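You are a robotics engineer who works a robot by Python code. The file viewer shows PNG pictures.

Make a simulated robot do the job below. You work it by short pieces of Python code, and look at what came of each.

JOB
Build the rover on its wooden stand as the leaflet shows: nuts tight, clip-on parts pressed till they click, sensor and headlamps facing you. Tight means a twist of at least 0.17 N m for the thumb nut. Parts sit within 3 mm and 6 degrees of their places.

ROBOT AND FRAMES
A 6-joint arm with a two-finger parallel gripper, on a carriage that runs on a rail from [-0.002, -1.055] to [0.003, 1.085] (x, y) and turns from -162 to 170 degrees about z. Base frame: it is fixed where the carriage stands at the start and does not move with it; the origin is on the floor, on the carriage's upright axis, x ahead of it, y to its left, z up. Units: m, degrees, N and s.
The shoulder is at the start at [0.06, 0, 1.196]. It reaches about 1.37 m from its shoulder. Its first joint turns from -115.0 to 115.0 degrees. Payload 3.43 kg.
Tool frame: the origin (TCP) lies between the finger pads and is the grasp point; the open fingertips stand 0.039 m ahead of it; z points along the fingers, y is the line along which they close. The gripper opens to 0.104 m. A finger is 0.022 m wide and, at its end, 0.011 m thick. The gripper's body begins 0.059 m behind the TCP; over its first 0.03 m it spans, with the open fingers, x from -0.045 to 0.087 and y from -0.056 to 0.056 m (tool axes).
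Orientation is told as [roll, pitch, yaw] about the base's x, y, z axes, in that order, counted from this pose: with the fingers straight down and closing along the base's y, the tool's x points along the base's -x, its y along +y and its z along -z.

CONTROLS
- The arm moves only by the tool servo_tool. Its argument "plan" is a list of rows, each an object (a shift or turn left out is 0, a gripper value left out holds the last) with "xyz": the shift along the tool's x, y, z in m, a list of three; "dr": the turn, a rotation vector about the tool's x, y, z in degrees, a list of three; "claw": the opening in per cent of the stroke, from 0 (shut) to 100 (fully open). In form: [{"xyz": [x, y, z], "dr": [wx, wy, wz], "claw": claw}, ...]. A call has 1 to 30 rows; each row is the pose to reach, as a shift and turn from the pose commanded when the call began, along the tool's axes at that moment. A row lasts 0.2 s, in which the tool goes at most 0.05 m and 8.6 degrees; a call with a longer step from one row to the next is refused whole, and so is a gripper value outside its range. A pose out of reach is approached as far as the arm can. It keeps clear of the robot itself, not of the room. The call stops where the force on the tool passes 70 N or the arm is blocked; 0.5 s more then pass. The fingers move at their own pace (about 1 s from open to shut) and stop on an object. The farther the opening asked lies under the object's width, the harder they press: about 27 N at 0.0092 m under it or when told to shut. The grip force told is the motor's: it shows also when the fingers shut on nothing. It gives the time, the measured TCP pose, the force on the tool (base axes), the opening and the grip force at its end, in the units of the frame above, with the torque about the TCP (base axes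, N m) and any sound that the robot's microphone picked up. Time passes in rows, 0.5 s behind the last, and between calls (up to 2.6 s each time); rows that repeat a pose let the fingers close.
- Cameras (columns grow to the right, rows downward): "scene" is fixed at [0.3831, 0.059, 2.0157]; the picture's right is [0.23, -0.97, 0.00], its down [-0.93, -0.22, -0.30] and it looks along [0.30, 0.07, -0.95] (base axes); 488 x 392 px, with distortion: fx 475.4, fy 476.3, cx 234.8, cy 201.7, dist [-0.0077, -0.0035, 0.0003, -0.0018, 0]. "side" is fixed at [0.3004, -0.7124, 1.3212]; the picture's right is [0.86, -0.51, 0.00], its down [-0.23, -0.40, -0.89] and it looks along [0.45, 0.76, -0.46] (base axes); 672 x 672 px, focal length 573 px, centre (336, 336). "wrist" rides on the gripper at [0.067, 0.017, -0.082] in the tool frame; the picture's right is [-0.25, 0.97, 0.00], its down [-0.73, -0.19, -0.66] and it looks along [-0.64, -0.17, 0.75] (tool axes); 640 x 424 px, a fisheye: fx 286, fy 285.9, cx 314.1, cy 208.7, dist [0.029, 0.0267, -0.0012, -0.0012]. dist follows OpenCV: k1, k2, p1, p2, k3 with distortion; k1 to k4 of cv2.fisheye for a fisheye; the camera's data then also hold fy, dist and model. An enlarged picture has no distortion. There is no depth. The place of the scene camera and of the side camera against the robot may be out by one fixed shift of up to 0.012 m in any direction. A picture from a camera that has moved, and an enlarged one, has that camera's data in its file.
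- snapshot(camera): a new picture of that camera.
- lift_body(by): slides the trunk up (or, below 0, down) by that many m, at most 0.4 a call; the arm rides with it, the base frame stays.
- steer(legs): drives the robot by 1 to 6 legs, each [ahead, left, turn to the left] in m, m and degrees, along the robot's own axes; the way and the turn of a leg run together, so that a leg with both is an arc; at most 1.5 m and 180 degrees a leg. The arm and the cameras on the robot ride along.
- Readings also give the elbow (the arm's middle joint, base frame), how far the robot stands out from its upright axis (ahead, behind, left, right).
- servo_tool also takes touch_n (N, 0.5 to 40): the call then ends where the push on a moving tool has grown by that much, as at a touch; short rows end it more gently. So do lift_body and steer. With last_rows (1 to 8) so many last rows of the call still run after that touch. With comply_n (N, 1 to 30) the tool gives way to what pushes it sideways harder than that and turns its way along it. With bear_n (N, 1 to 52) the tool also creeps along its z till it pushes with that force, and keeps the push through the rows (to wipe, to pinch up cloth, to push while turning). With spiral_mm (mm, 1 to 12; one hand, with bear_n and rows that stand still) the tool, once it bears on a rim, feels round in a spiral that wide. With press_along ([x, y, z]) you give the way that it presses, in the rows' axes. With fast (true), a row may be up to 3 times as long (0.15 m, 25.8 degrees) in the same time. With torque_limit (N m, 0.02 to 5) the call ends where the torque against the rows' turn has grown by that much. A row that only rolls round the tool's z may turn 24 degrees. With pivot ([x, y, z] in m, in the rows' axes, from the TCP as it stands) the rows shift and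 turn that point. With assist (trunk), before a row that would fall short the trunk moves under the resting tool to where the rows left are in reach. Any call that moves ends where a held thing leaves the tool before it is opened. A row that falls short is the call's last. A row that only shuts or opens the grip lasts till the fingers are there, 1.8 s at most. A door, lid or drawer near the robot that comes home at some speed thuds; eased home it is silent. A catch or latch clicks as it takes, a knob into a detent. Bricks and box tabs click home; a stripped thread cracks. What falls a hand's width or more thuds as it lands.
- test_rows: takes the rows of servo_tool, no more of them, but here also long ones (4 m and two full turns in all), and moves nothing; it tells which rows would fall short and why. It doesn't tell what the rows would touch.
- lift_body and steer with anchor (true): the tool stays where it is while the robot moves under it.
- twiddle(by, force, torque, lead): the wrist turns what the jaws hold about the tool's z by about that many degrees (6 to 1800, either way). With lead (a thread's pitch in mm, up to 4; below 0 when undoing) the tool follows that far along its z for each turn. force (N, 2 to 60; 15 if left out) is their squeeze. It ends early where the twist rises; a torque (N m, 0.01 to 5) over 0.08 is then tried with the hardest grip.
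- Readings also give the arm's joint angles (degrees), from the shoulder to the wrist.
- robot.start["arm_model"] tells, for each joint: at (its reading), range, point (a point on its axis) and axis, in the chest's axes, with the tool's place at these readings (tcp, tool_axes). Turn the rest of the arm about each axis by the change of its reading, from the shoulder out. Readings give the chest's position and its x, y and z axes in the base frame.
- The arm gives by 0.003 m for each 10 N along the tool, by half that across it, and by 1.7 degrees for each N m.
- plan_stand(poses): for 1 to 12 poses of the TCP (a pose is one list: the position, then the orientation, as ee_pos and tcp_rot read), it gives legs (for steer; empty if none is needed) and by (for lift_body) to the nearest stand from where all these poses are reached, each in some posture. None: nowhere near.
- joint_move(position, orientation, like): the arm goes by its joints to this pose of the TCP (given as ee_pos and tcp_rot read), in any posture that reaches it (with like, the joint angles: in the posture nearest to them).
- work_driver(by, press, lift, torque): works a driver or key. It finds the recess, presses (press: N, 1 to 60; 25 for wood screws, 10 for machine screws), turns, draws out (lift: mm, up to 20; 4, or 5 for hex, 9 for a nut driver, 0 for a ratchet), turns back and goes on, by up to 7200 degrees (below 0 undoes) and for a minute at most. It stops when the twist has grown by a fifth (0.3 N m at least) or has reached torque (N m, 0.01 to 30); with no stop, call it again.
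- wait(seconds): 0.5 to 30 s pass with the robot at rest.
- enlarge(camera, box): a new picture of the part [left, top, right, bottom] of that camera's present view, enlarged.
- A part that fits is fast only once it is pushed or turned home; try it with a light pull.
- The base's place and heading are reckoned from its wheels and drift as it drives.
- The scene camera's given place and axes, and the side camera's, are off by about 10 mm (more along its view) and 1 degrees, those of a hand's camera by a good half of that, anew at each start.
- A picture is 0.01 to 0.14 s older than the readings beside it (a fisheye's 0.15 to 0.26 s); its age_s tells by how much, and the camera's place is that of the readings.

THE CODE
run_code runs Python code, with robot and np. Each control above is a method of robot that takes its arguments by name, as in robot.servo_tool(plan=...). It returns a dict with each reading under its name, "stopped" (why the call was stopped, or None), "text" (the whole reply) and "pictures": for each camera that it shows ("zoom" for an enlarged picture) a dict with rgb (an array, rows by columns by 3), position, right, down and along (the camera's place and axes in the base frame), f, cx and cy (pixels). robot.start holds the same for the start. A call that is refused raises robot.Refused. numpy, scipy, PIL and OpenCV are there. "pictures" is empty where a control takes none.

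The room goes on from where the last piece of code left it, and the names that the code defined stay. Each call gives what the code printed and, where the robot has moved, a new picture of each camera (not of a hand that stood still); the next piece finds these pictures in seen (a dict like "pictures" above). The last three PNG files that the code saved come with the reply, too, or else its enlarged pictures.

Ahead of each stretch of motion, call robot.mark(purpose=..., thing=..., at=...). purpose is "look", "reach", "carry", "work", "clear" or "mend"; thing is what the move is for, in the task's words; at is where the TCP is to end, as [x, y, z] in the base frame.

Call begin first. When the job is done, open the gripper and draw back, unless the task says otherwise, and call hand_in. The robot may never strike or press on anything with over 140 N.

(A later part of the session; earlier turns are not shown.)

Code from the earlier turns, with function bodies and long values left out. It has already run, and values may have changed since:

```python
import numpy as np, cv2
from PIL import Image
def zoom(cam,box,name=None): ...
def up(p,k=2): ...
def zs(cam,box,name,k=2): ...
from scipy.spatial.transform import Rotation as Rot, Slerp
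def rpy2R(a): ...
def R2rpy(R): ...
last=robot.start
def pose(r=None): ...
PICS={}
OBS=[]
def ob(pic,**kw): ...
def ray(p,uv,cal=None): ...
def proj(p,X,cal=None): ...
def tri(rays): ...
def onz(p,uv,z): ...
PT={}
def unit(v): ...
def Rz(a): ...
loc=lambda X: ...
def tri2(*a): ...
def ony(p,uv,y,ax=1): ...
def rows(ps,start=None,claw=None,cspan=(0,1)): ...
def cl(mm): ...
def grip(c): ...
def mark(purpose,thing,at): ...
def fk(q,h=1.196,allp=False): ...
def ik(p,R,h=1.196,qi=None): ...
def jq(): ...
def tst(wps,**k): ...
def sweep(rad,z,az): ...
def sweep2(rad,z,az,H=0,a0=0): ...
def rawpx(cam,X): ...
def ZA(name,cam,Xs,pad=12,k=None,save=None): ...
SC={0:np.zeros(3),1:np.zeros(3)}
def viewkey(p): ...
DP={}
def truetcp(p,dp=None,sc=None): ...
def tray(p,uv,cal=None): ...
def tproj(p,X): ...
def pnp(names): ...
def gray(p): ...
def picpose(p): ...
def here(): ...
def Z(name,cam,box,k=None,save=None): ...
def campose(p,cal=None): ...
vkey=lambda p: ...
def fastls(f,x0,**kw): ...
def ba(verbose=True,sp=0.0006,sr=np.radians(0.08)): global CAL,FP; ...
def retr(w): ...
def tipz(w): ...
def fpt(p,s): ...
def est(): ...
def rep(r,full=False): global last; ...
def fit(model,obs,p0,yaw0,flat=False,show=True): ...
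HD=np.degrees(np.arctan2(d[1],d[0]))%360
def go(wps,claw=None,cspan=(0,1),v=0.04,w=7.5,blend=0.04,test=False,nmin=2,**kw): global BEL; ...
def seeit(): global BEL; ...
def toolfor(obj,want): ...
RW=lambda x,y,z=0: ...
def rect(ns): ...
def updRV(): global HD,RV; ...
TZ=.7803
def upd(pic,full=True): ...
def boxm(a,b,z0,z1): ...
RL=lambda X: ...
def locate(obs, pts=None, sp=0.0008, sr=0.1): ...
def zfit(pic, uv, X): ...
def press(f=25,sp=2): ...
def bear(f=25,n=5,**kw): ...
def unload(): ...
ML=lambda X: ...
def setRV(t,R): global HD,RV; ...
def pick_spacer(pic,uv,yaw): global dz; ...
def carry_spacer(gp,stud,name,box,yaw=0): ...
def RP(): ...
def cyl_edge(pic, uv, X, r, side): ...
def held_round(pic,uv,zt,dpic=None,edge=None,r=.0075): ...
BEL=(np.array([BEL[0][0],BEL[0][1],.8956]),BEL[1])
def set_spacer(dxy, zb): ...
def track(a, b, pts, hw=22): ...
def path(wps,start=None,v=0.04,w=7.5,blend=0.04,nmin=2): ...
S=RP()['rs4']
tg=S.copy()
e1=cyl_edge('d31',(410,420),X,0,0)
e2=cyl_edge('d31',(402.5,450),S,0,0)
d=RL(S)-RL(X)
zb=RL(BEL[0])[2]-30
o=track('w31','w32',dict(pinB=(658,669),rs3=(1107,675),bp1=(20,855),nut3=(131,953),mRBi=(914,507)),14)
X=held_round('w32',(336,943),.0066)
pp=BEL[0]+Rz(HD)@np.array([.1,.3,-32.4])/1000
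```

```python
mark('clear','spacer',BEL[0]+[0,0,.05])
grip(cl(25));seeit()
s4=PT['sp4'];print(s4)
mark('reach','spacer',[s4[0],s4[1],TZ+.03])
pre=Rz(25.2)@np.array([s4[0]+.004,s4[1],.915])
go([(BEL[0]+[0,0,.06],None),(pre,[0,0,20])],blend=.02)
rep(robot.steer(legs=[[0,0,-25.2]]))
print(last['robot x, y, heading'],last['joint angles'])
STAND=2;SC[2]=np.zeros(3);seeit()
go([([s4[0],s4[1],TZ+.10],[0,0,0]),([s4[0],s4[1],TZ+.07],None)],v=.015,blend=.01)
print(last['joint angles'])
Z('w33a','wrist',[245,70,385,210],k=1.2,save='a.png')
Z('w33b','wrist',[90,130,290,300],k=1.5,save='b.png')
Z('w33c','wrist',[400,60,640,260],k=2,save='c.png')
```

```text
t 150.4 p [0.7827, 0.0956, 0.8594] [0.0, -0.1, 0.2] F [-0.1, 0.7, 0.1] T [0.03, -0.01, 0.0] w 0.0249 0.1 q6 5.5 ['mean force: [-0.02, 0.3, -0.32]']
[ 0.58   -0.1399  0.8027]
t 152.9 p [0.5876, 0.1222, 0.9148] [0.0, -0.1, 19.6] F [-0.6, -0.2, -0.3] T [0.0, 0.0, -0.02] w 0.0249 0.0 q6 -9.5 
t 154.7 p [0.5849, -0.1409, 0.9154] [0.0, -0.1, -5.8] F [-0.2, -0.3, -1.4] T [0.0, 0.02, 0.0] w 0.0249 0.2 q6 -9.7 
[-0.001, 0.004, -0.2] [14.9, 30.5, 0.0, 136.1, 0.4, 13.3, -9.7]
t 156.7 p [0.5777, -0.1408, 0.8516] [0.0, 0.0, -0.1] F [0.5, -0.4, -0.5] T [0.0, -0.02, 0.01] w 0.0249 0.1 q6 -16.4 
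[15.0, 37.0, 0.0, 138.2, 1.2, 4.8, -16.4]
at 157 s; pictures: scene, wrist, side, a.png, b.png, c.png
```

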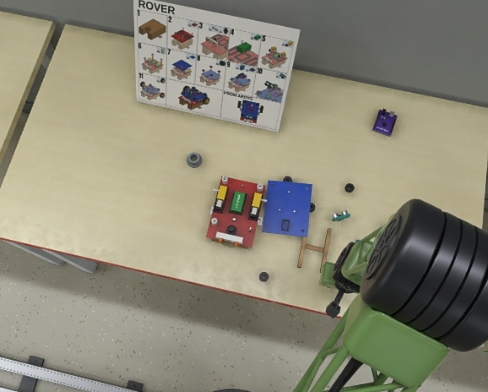

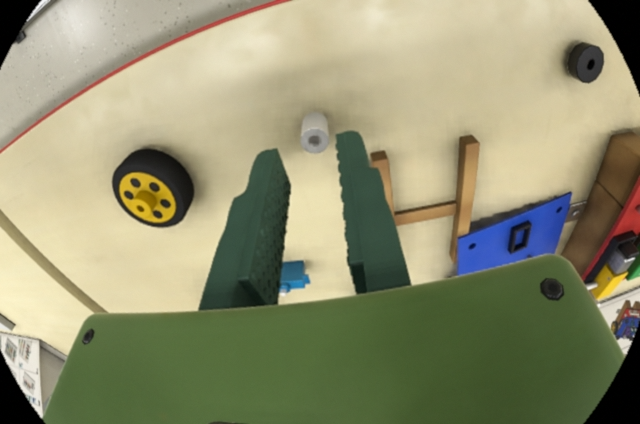

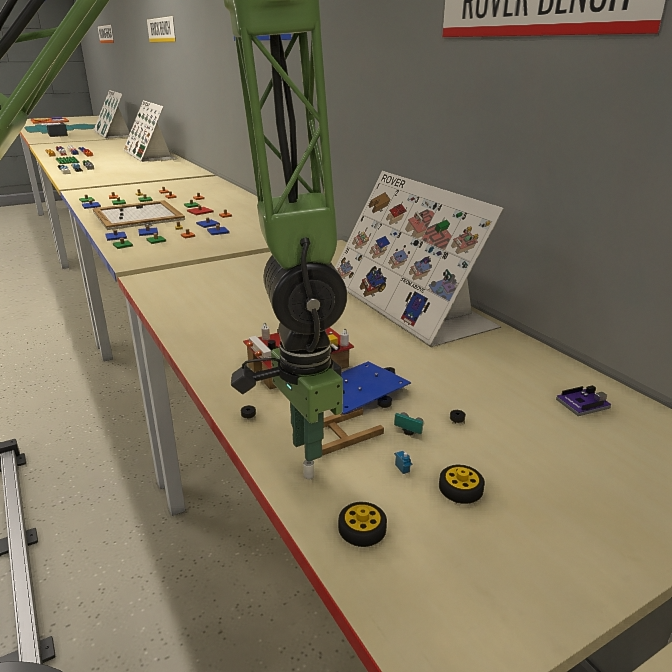

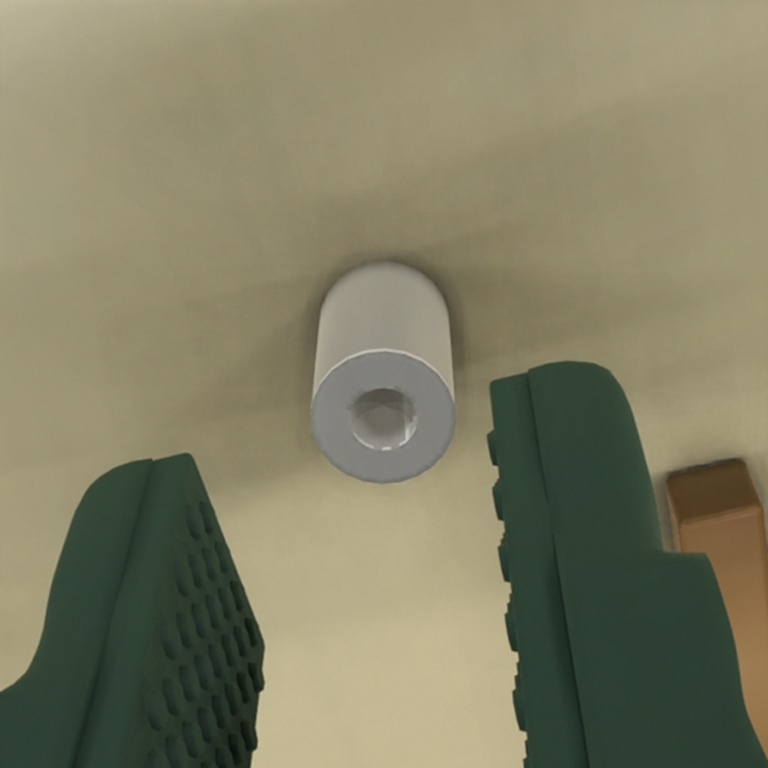

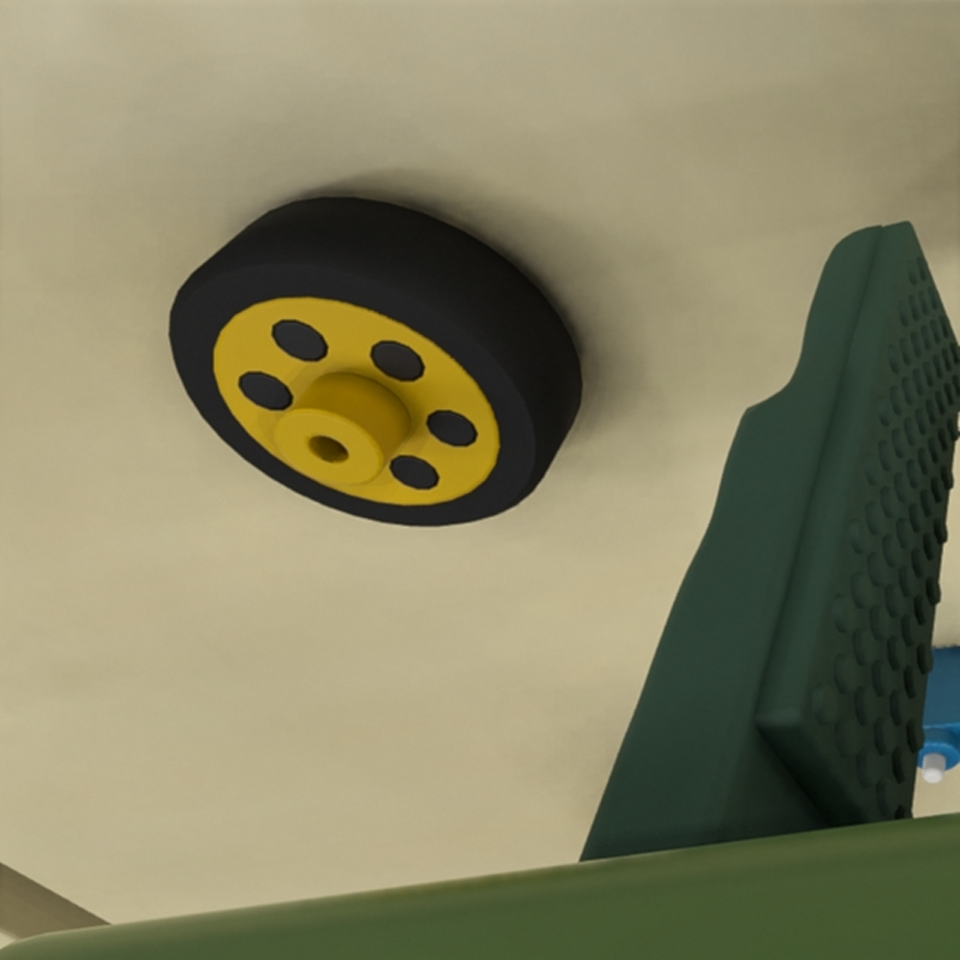

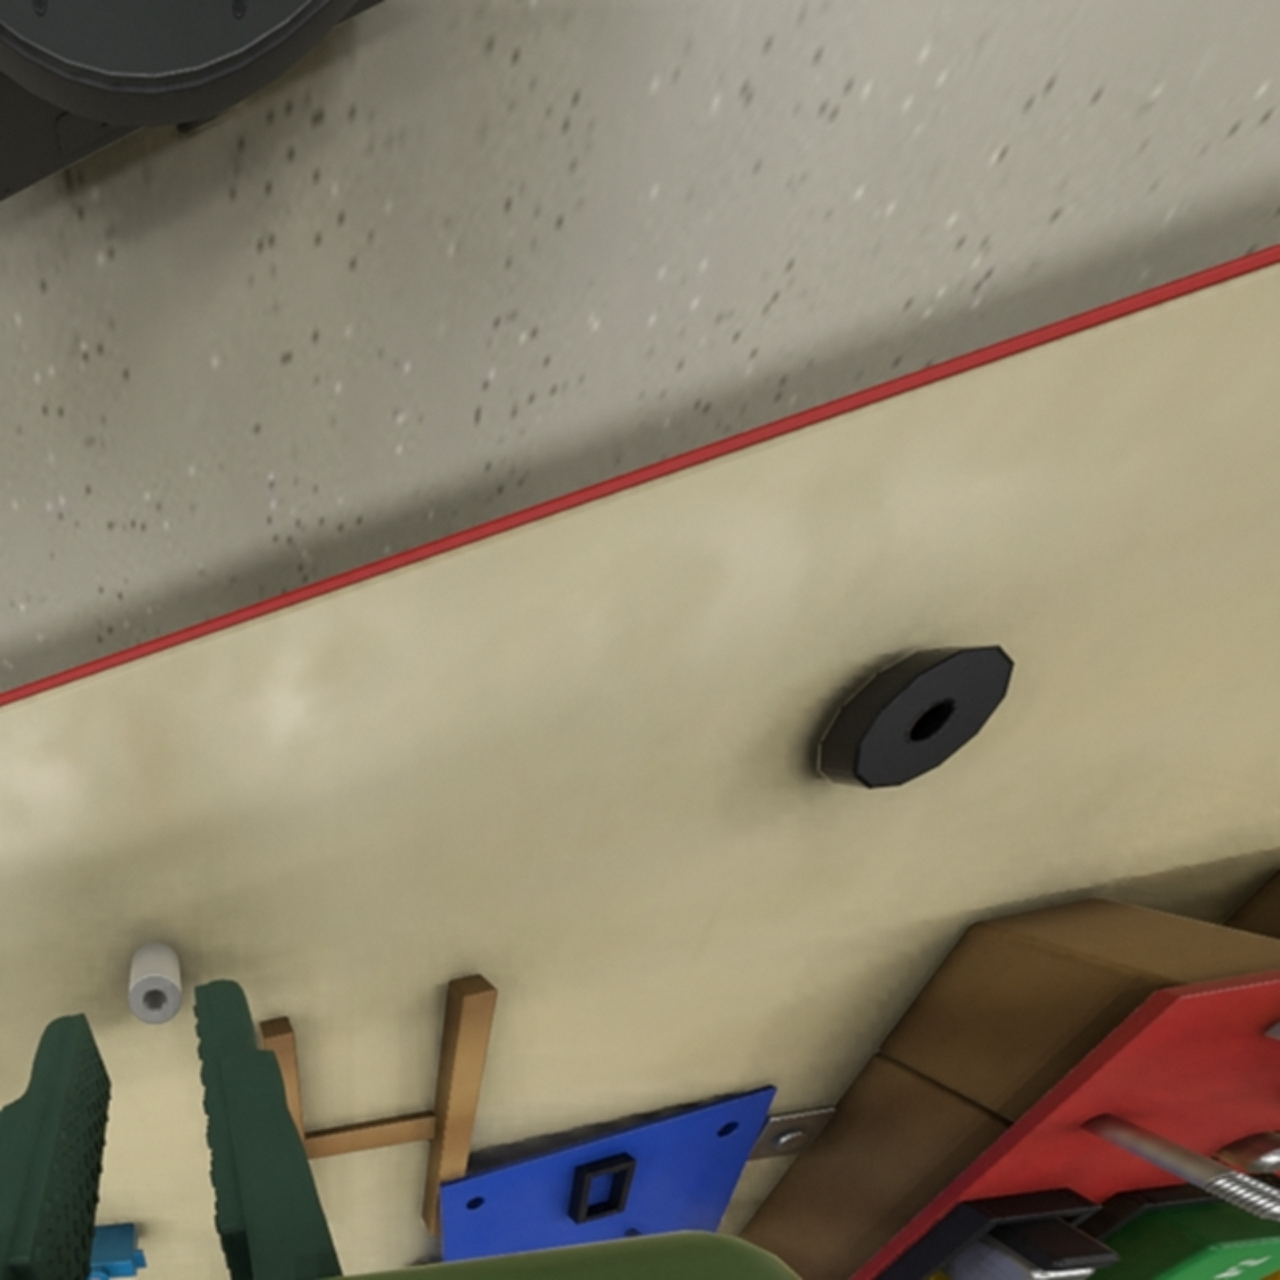

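```python
ob('w33a',sp4=(383,418));ob('w33b',wh1=(328,448),srv=(933,776));ob('w33c',nut4=(931,720),bh3=(475,1203),bh4=(728,1129),bc3=(441,1186),bc4=(776,1088),scrR=(792,1139))
ba(verbose=False);print(SC[2]*[1000,1000,57.3],DP[vkey('w33a')]*1000,[(n,(proj(p,PT[n])-uv).round().tolist()) for p,n,uv in OBS if p.startswith('w33')])
gp=pick_spacer('w33a',(383,418),0)
print(last['joint angles'])
if .011<last['grip_width']<.017: carry_spacer(gp,'rs1','34',[230,40,490,290])
```

```text
[ 0.7559  0.5066 -0.0498] [ 0.0669  0.0453 -0.6734  0.0311  0.0888 -0.2278] [('sp4', [-0.0, -0.0]), ('wh1', [0.0, -0.0]), ('srv', [0.0, -0.0]), ('nut4', [0.0, 0.0]), ('bh3', [0.0, 0.0]), ('bh4', [0.0, 0.0]), ('bc3', [0.0, 1.0]), ('bc4', [-0.0, -2.0]), ('scrR', [-1.0, 1.0])]
spacer [ 0.5801 -0.1398  0.8028] [ 0.5783 -0.1405  0.8504]
t 158.5 p [0.5809, -0.1411, 0.8112] [-0.1, 0.0, -0.1] F [0.3, 1.0, -0.4] T [0.0, 0.0, 0.03] w 0.0249 0.0 q6 -18.3 
t 159.3 p [0.5809, -0.1411, 0.8109] [-0.1, 0.1, 0.0] F [0.4, 0.2, -0.1] T [-0.05, 0.05, 0.04] w 0.0146 27.0 q6 -18.4 ['mean force: [0.03, 0.31, 0.2]']
[14.9, 41.2, 0.0, 138.4, 3.2, 0.4, -18.4]
t 162.5 p [0.6623, 0.0974, 0.8971] [-0.1, 0.0, 0.0] F [-0.6, 0.0, -0.6] T [-0.01, -0.03, 0.02] w 0.0146 26.7 q6 9.1
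at 162 s; pictures: scene, wrist, side, a.png, b.png
```

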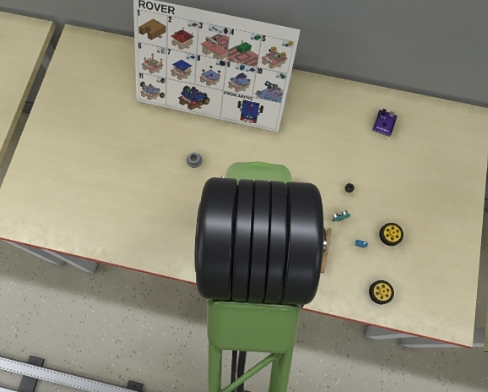

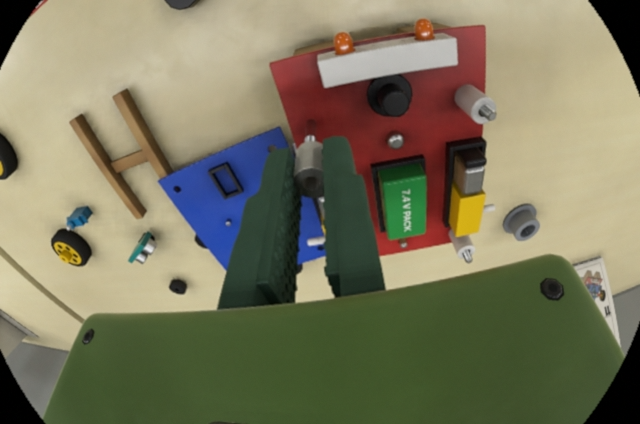

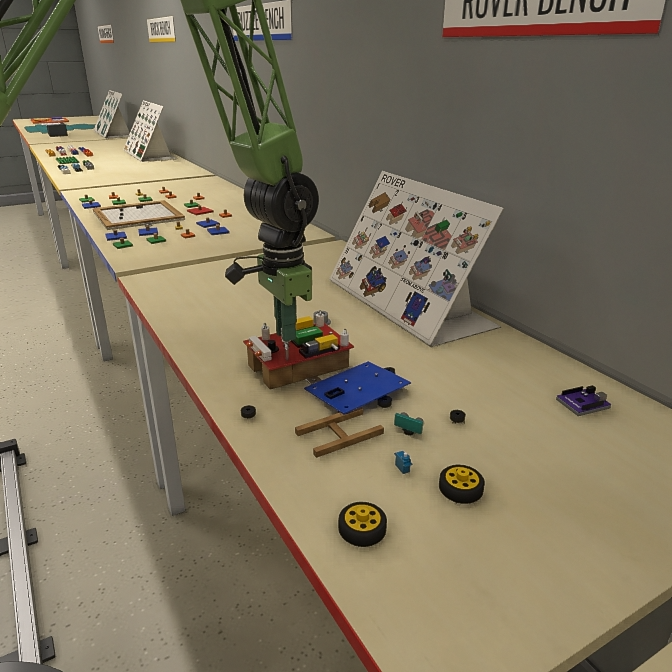

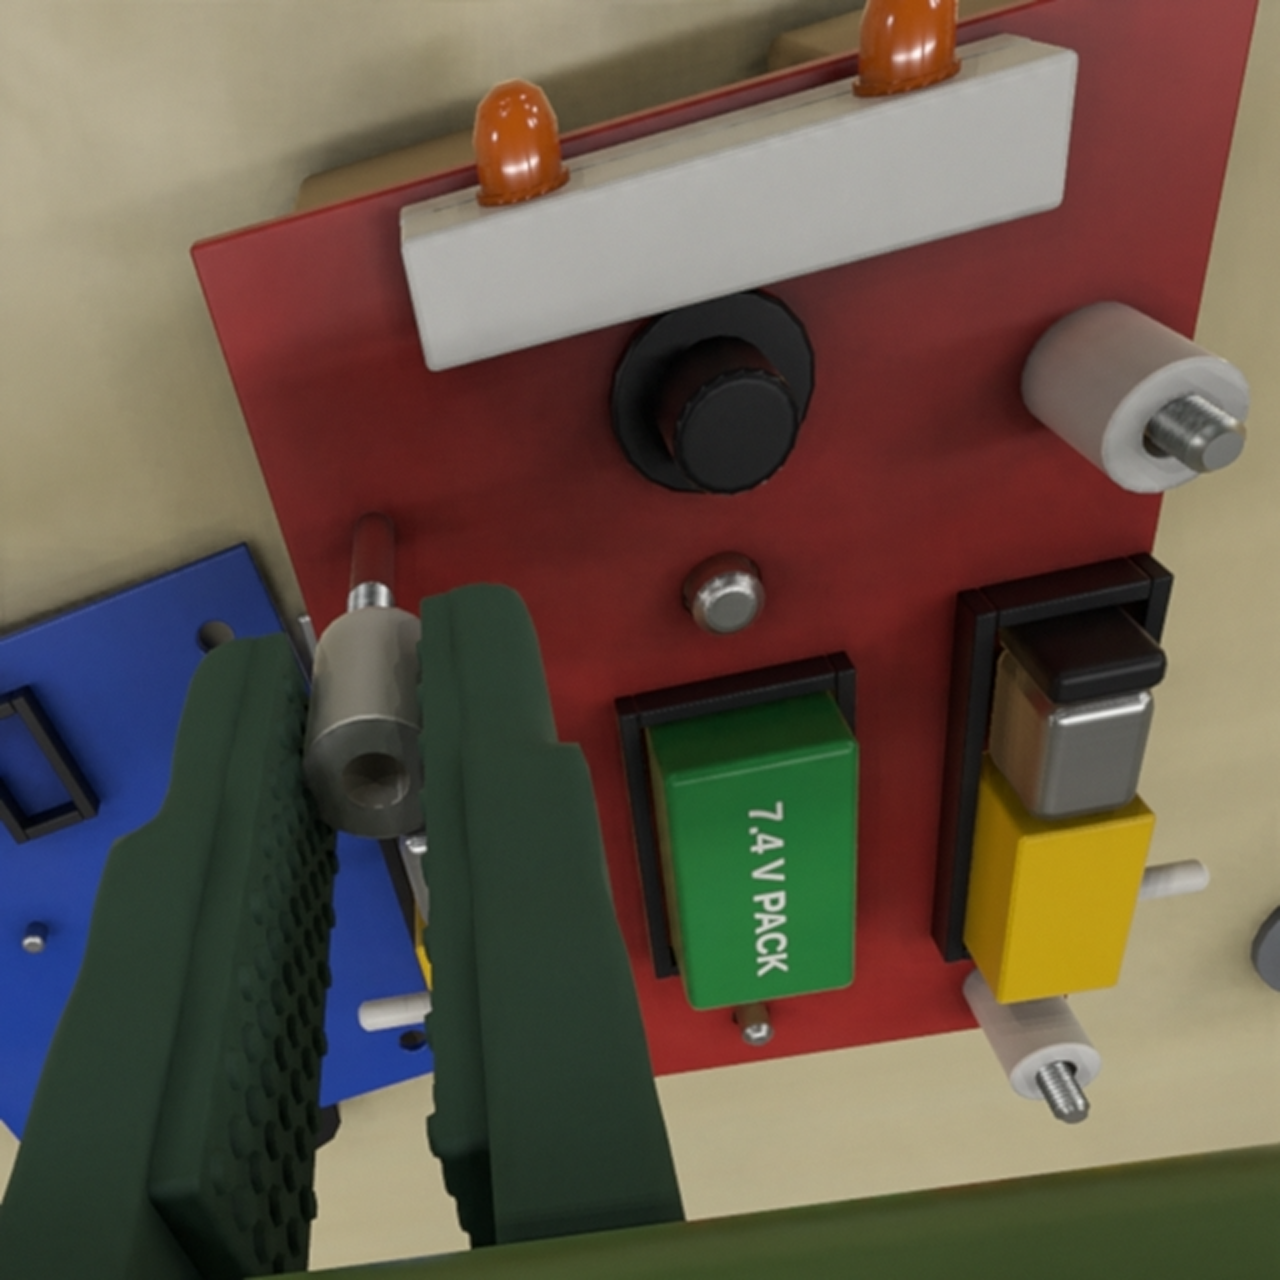

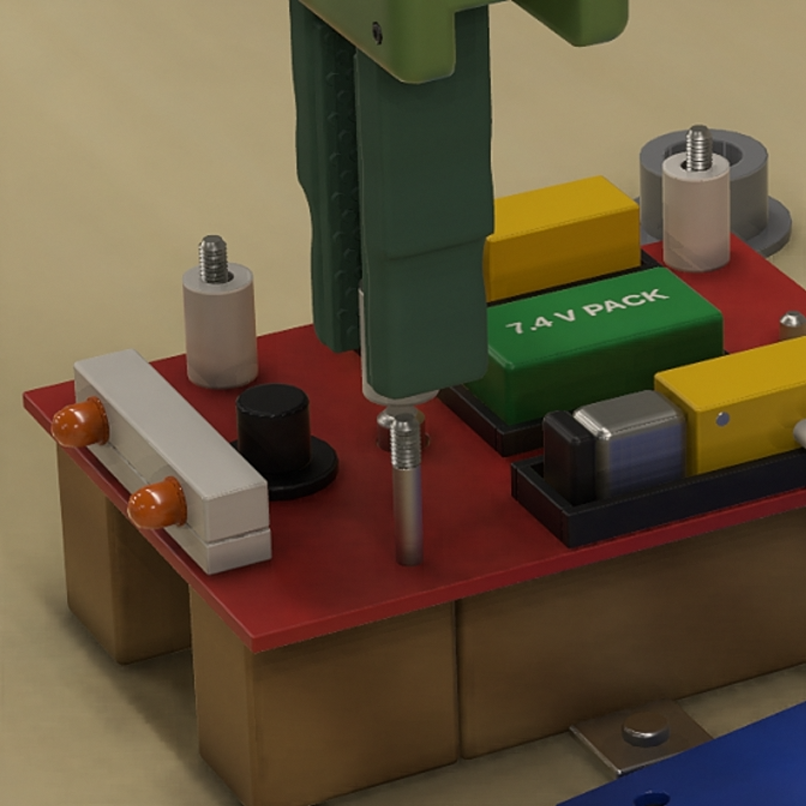

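```python
ob('w34',pinA=(729,606),pinB=(758,1037),bp3=(33,943),bc4=(246,544),bh1=(412,1040))
ba(verbose=False);print(SC[2]*[1000,1000,57.3])
locate({'w34':dict(rc1=(191,251),rs2=(1222,449),rs3=(1073,1114),mRFo=(1172,576),mRFi=(977,615),bFL=(617,714),bFR=(856,672),pinA=(729,606))},RP())
X=held_round('w34',(377,781),.0078);S=RP()['rs1']
e1=cyl_edge('d34',(401.5,390),X,0,0);e2=cyl_edge('d34',(404,417),S,0,0);print(e1,e2)
print('stud line in wrist',proj('w34',[S-[0,0,.032],S-[0,0,.012]]))
d=RL(S)-RL(X);print(d)
d[0]+=.6*(e1[0]-e2[0])/e1[1][0];print(d)
if abs(e1[0]-e2[0])<1.2:
    zb=RL(BEL[0])[2]-31
    pp=BEL[0]+Rz(HD)@np.array([d[0],d[1],-zb])/1000
    mark('carry','spacer',pp)
    go([(pp+[0,0,.034],None),(pp+[0,0,-.003],None)],v=.004,blend=0,touch_n=9)
    print((est()[0]-pp)*1000)
P4=np.array([PT['bh%d'%i] for i in(1,2,3,4)]);DC=P4.mean(0)
ex=unit(P4[2]+P4[3]-P4[0]-P4[1]);ey=unit(P4[1]+P4[2]-P4[0]-P4[3]);ez=unit(np.cross(ex,ey));ey=np.cross(ez,ex);DR=np.stack([ex,ey,ez],1)
print(DC,Rot.from_matrix(DR).as_euler('xyz',degrees=True))
for n in PT:
    if n[:2] in('bh','bc','bp') or n[:3]=='nut':print(n,((PT[n]-DC)@DR*1000).round(1))
for a,b,w in [((1042,566),(435,301),(791,650)),((1124,574),(487,333),(714,687)),((1112,697),(373,378),(665,574)),((1030,690),(321,349),(746,538))]:
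    X,e=tri2('sB',a,'dC',b,'w0b',w);print('frame',((X-DC)@DR*1000).round(1),round(e*1000,2))
```

```text
[ 0.7771  0.775  -0.0298]
dp [-0.46  0.35  0.27  0.01 -0.   -0.07] [('bFR', [-1.0, -4.0])]
in tool [-0.54 -0.04  7.8 ] local [44.36 46.01 60.75] tcp [44.91 45.96 68.55]
(np.float64(-0.3469445144437427), array([ 0.9066, -0.4219,  0.    ])) (np.float64(0.26052534330051963), array([ 0.9065, -0.4222,  0.    ]))
stud line in wrist [[374.9357 527.5313]
 [372.2529 592.6064]]
[  0.84   1.09 -28.55]
[  0.438   1.09  -28.55 ]
t 165.2 p [0.6627, 0.0956, 0.8585] [-0.1, 0.0, 0.0] F [-0.8, 0.3, 8.1] T [-0.03, 0.02, 0.02] w 0.0146 26.7 q6 9.1 
[ 0.8762 -0.5231 -1.0533]
[0.7576 0.0146 0.7933] [   6.2199    2.9555 -174.6484]
bh1 [-58.6 -47.    0.1]
bh4 [ 58.6 -47.1  -0.1]
bc1 [-71.3 -59.7  -0.4]
bc4 [ 73.1 -59.9  -1. ]
bp1 [-42.7   0.    5.8]
bp2 [  9.5 -20.    5.8]
bp3 [ 9.4 20.   5.7]
bh2 [-58.6  47.   -0.1]
bh3 [58.6 47.1  0.1]
bc2 [-71.6  59.8  -0.1]
bc3 [73.1 59.7 -0.8]
nut1 [-78.1 161.8 -21.7]
nut2 [-9.2 62.4 -7.3]
nut3 [-76.8  -7.3  -3.2]
nut4 [191.6 -40.3  14. ]
frame [34.3 -9.2  5.4] 0.23
frame [34.   9.2  5. ] 0.37
frame [63.7  9.7  5.9] 1.22
frame [63.8 -8.9  5.7] 0.6
at 165 s; pictures: scene, wrist, side
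```

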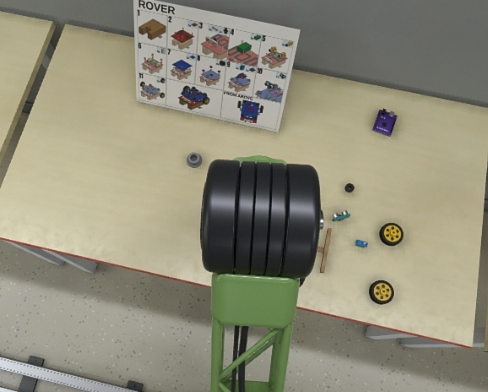

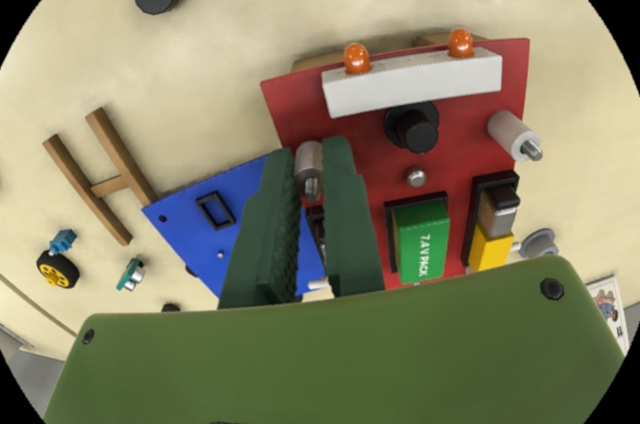

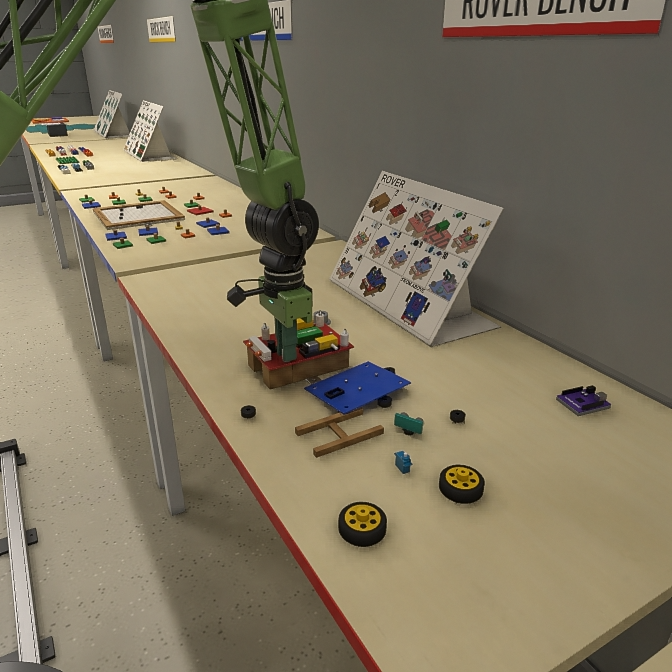

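```python
DECK={k:np.array(v)/1000 for k,v in dict(bh1=[-58.6,-47.1,0],bh2=[-58.6,47.1,0],bh3=[58.6,47.1,0],bh4=[58.6,-47.1,0],bc1=[-71.5,-59.8,0],bc2=[-71.5,59.8,0],bc3=[73.1,59.8,0],bc4=[73.1,-59.8,0],bp1=[-42.7,0,5.8],bp2=[9.5,-20,5.8],bp3=[9.5,20,5.8]).items()}
mark('clear','spacer',BEL[0]+[0,0,.05])
rep(robot.servo_tool(plan=[{'xyz':[0,0,-.0025]},{'xyz':[0,0,-.0025],'claw':cl(25.5)}]));seeit()
RT=np.diag([1.,-1,-1])   # tool axes in a part's frame when the camera is on the part's front side
Rg=DR@RT;print(R2rpy(Rg))
gd=DC+DR@[.049,0,tipz(.0255)]
mark('reach','blue deck',gd)
go([(BEL[0]+[0,0,.055],None),(gd+[0,-.004,.085],Rg),(gd+DR@[0,0,.022],None)],v=.03,blend=.015)
Z('w35','wrist',[130,40,500,290],k=2,save='a.png')
ZA('d35','side',[DC+DR@DECK[n] for n in('bc1','bc2','bc3','bc4')]+[BEL[0]],pad=3,k=1.5,save='b.png')
```

```text
t 165.9 p [0.6626, 0.0956, 0.8583] [-0.1, 0.1, 0.0] F [0.4, -1.3, -0.5] T [0.01, 0.01, 0.02] w 0.0253 0.0 q6 9.1 
[-6.2199 -2.9555  5.3516]
t 168.3 p [0.7053, 0.0129, 0.8379] [-6.0, -3.0, 5.2] F [-0.4, 0.1, -0.9] T [-0.02, 0.02, 0.06] w 0.0253 0.0 q6 28.5
at 168 s; pictures: scene, wrist, side, a.png, b.png
```

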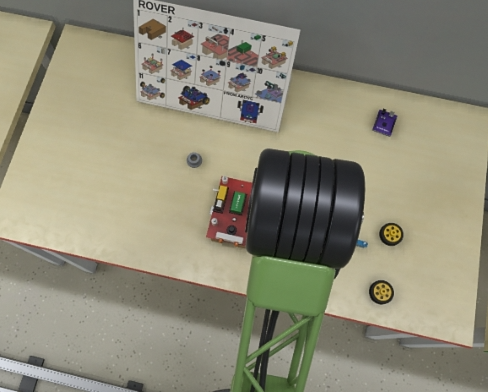

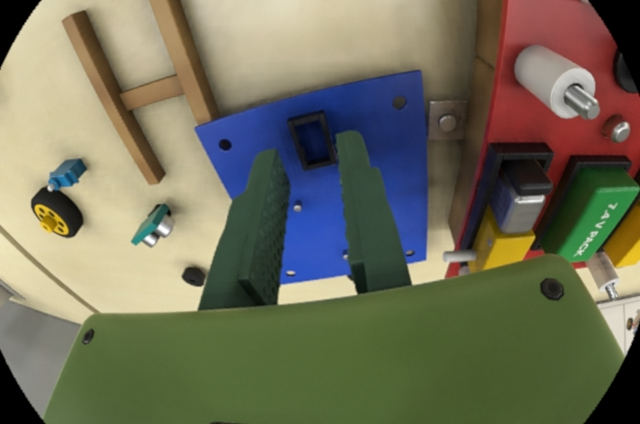

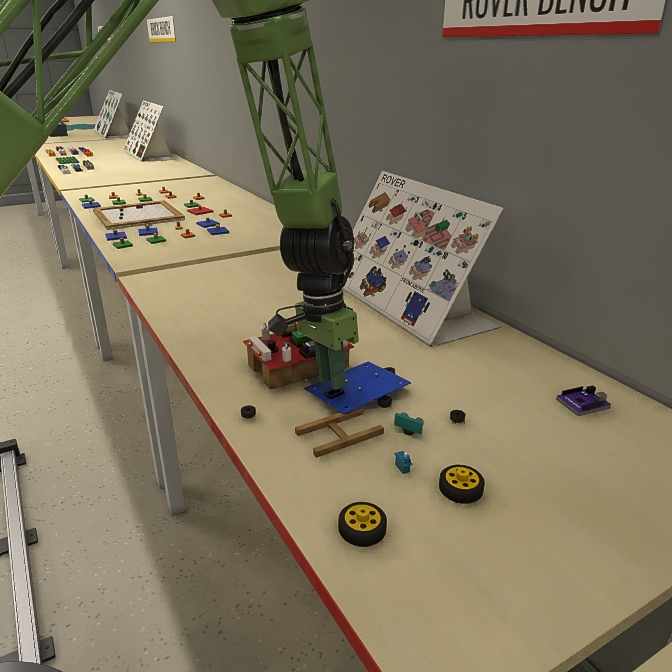

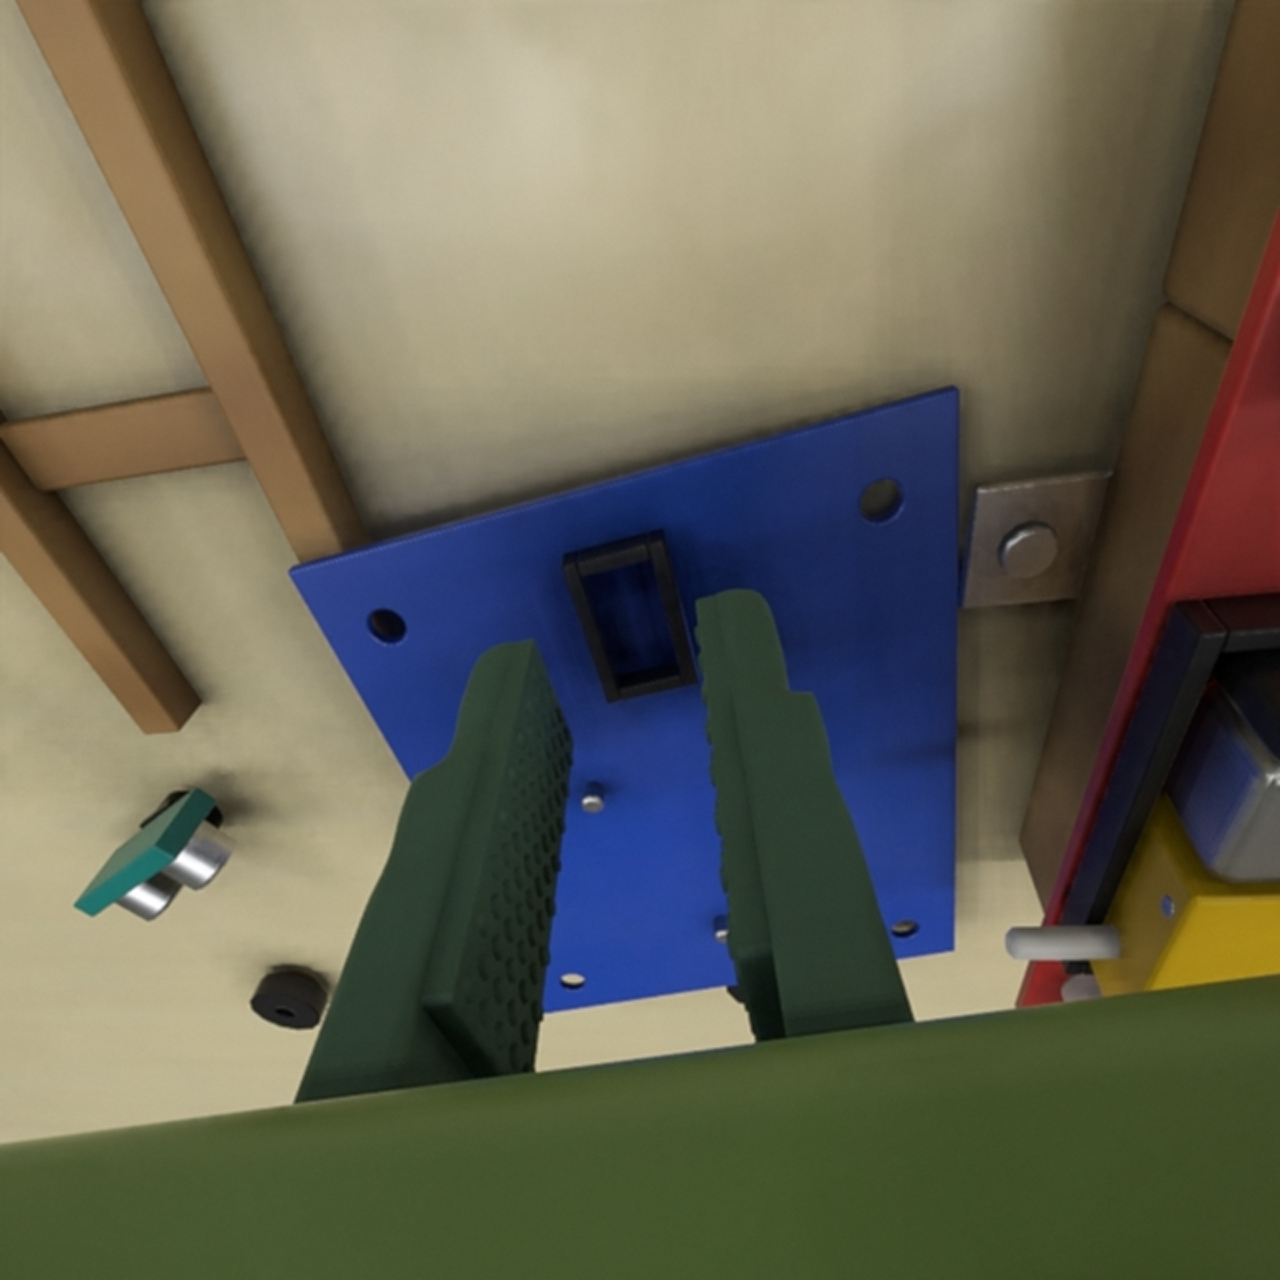

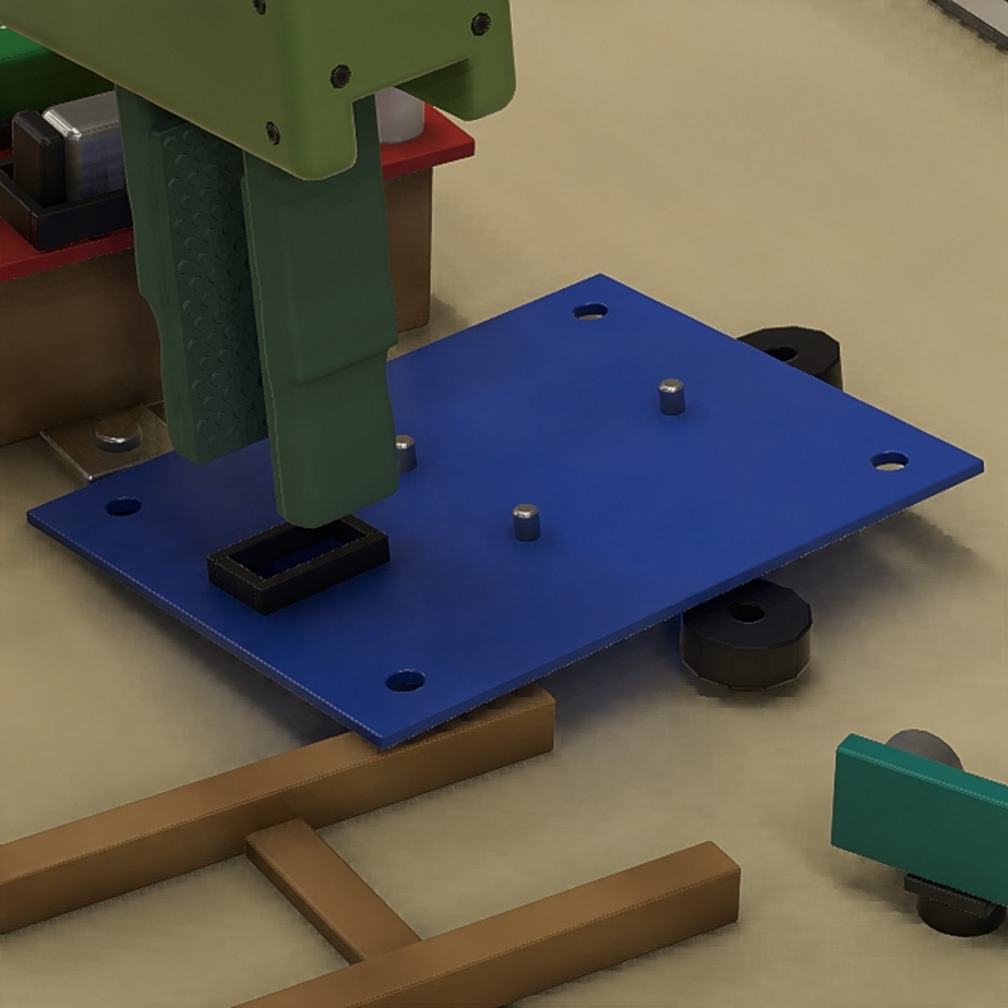

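```python
ob('w35',bc3=(289,573),bc4=(959,391),bc1=(954,950),bh3=(387,627),bh4=(881,500),bh1=(904,928),bh2=(572,980),bp3=(592,803),scrR=(1032,553),nut1=(285,1012))
ba(verbose=False);seeit();print(SC[2]*[1000,1000,57.3],DP[vkey('w35')]*1000)
P4=np.array([PT['bh%d'%i] for i in(1,2,3,4)]);DC=P4.mean(0)
ex=unit(P4[2]+P4[3]-P4[0]-P4[1]);ey=unit(P4[1]+P4[2]-P4[0]-P4[3]);ez=unit(np.cross(ex,ey));ey=np.cross(ez,ex);DR=np.stack([ex,ey,ez],1)
DL=lambda X:((X-DC)@DR*1000).round(2)
def onplane(p,uv,X,n):
    C,d=ray(p,uv);return C+d*((X-C)@n)/(d@n)
for uv in[(563,566),(664,541),(697,684),(609,702),(581,577),(651,559)]:print(DL(onplane('w35',uv,DC+ez*.0053,ez)))
print(DL(BEL[0]),R2rpy(BEL[1]),R2rpy(DR@RT))
Rg=DR@RT;gd=DC+DR@[.049,0,tipz(.0255)]
go([(gd+ez*.009,Rg),(gd-ez*.003,None)],v=.005,blend=0,touch_n=2.5)
print(DL(est()[0]),tipz(.0255))
```

```text
[ 0.4595  0.5981 -0.0067] [-0.5376  0.2171  0.5145 -0.1185 -0.503   0.363 ]
[63.64  8.91  5.3 ]
[63.5  -9.34  5.3 ]
[34.02 -8.96  5.3 ]
[34.34  8.94  5.3 ]
[60.89  6.45  5.3 ]
[60.96 -6.4   5.3 ]
[49.23  0.28 47.32] [-6.0673 -2.9952  5.1373] [-6.2029 -2.9354  5.324 ]
t 170.5 p [0.7064, 0.0128, 0.8161] [-6.0, -2.9, 5.6] F [-0.3, 0.8, -0.4] T [0.01, -0.02, -0.02] w 0.0253 0.0 q6 34.1 ["stopped in row 8: the force on the tool changed by as much as was asked; the commanded pose now lies on the row's line, as far along as the tool got"]
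[49.33 -1.42 25.85] 0.025070099999999998
at 170 s; pictures: scene, wrist, side
```

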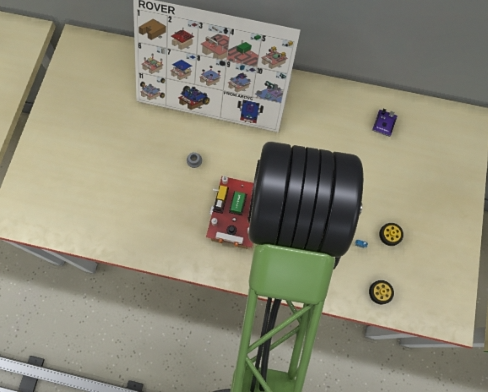

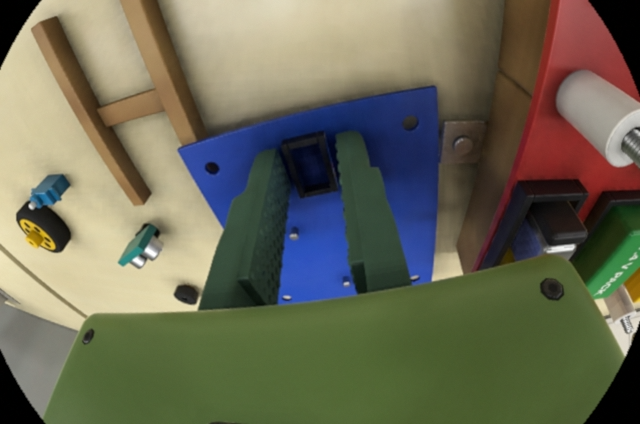

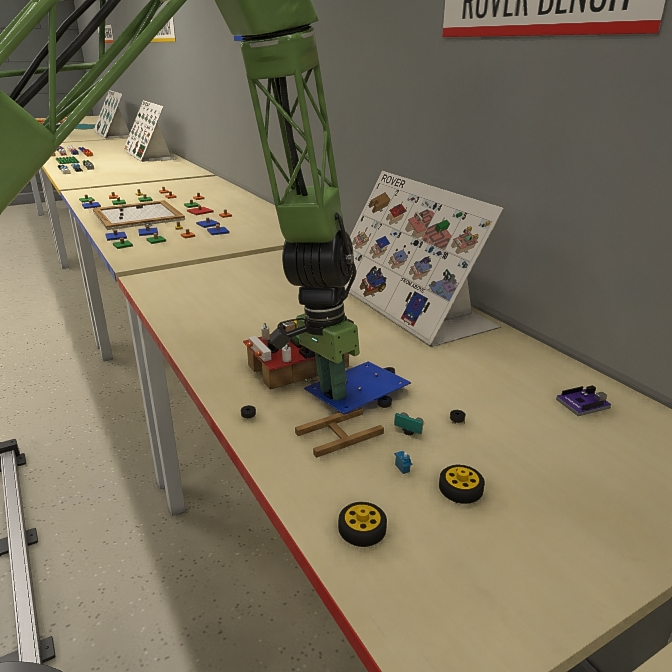

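```python
rep(robot.servo_tool(plan=[{'xyz':[0,0,.0008],'claw':0}]*4))
p=seeit()[0]
if .015<last['grip_width']<.021:
    tg=RW(-13.4+49.2,0,26)+[0,0,.025]
    mark('carry','blue deck',tg)
    Rl=rpy2R([0,0,HD-180])
    go([(p+[0,-.003,.016],None),(p+[0,-.02,.04],Rl),(p+[0,-.018,.095],None),(tg+[0,0,.034],None),(tg+[0,0,.016],None)],v=.018,w=3,blend=.012)
    Z('w36','wrist',[130,30,500,290],k=2,save='a.png')
    ZA('d36','side',[RW(x,y,z) for x in(-85,85) for y in(-60,60) for z in (0,45)],pad=2,k=1.7,save='b.png')
```

```text
t 171.6 p [0.7063, 0.0128, 0.8159] [-6.0, -2.9, 5.6] F [-0.3, -1.2, 2.7] T [0.01, 0.02, 0.01] w 0.0189 26.7 q6 34.2 ['mean force: [-0.03, 0.1, 2.91]']
t 175.9 p [0.6721, 0.1436, 0.8934] [-0.4, 0.2, -0.5] F [0.8, 0.3, -0.3] T [-0.02, 0.03, 0.0] w 0.0189 26.7 q6 14.6
at 176 s; pictures: scene, wrist, side, a.png, b.png
```

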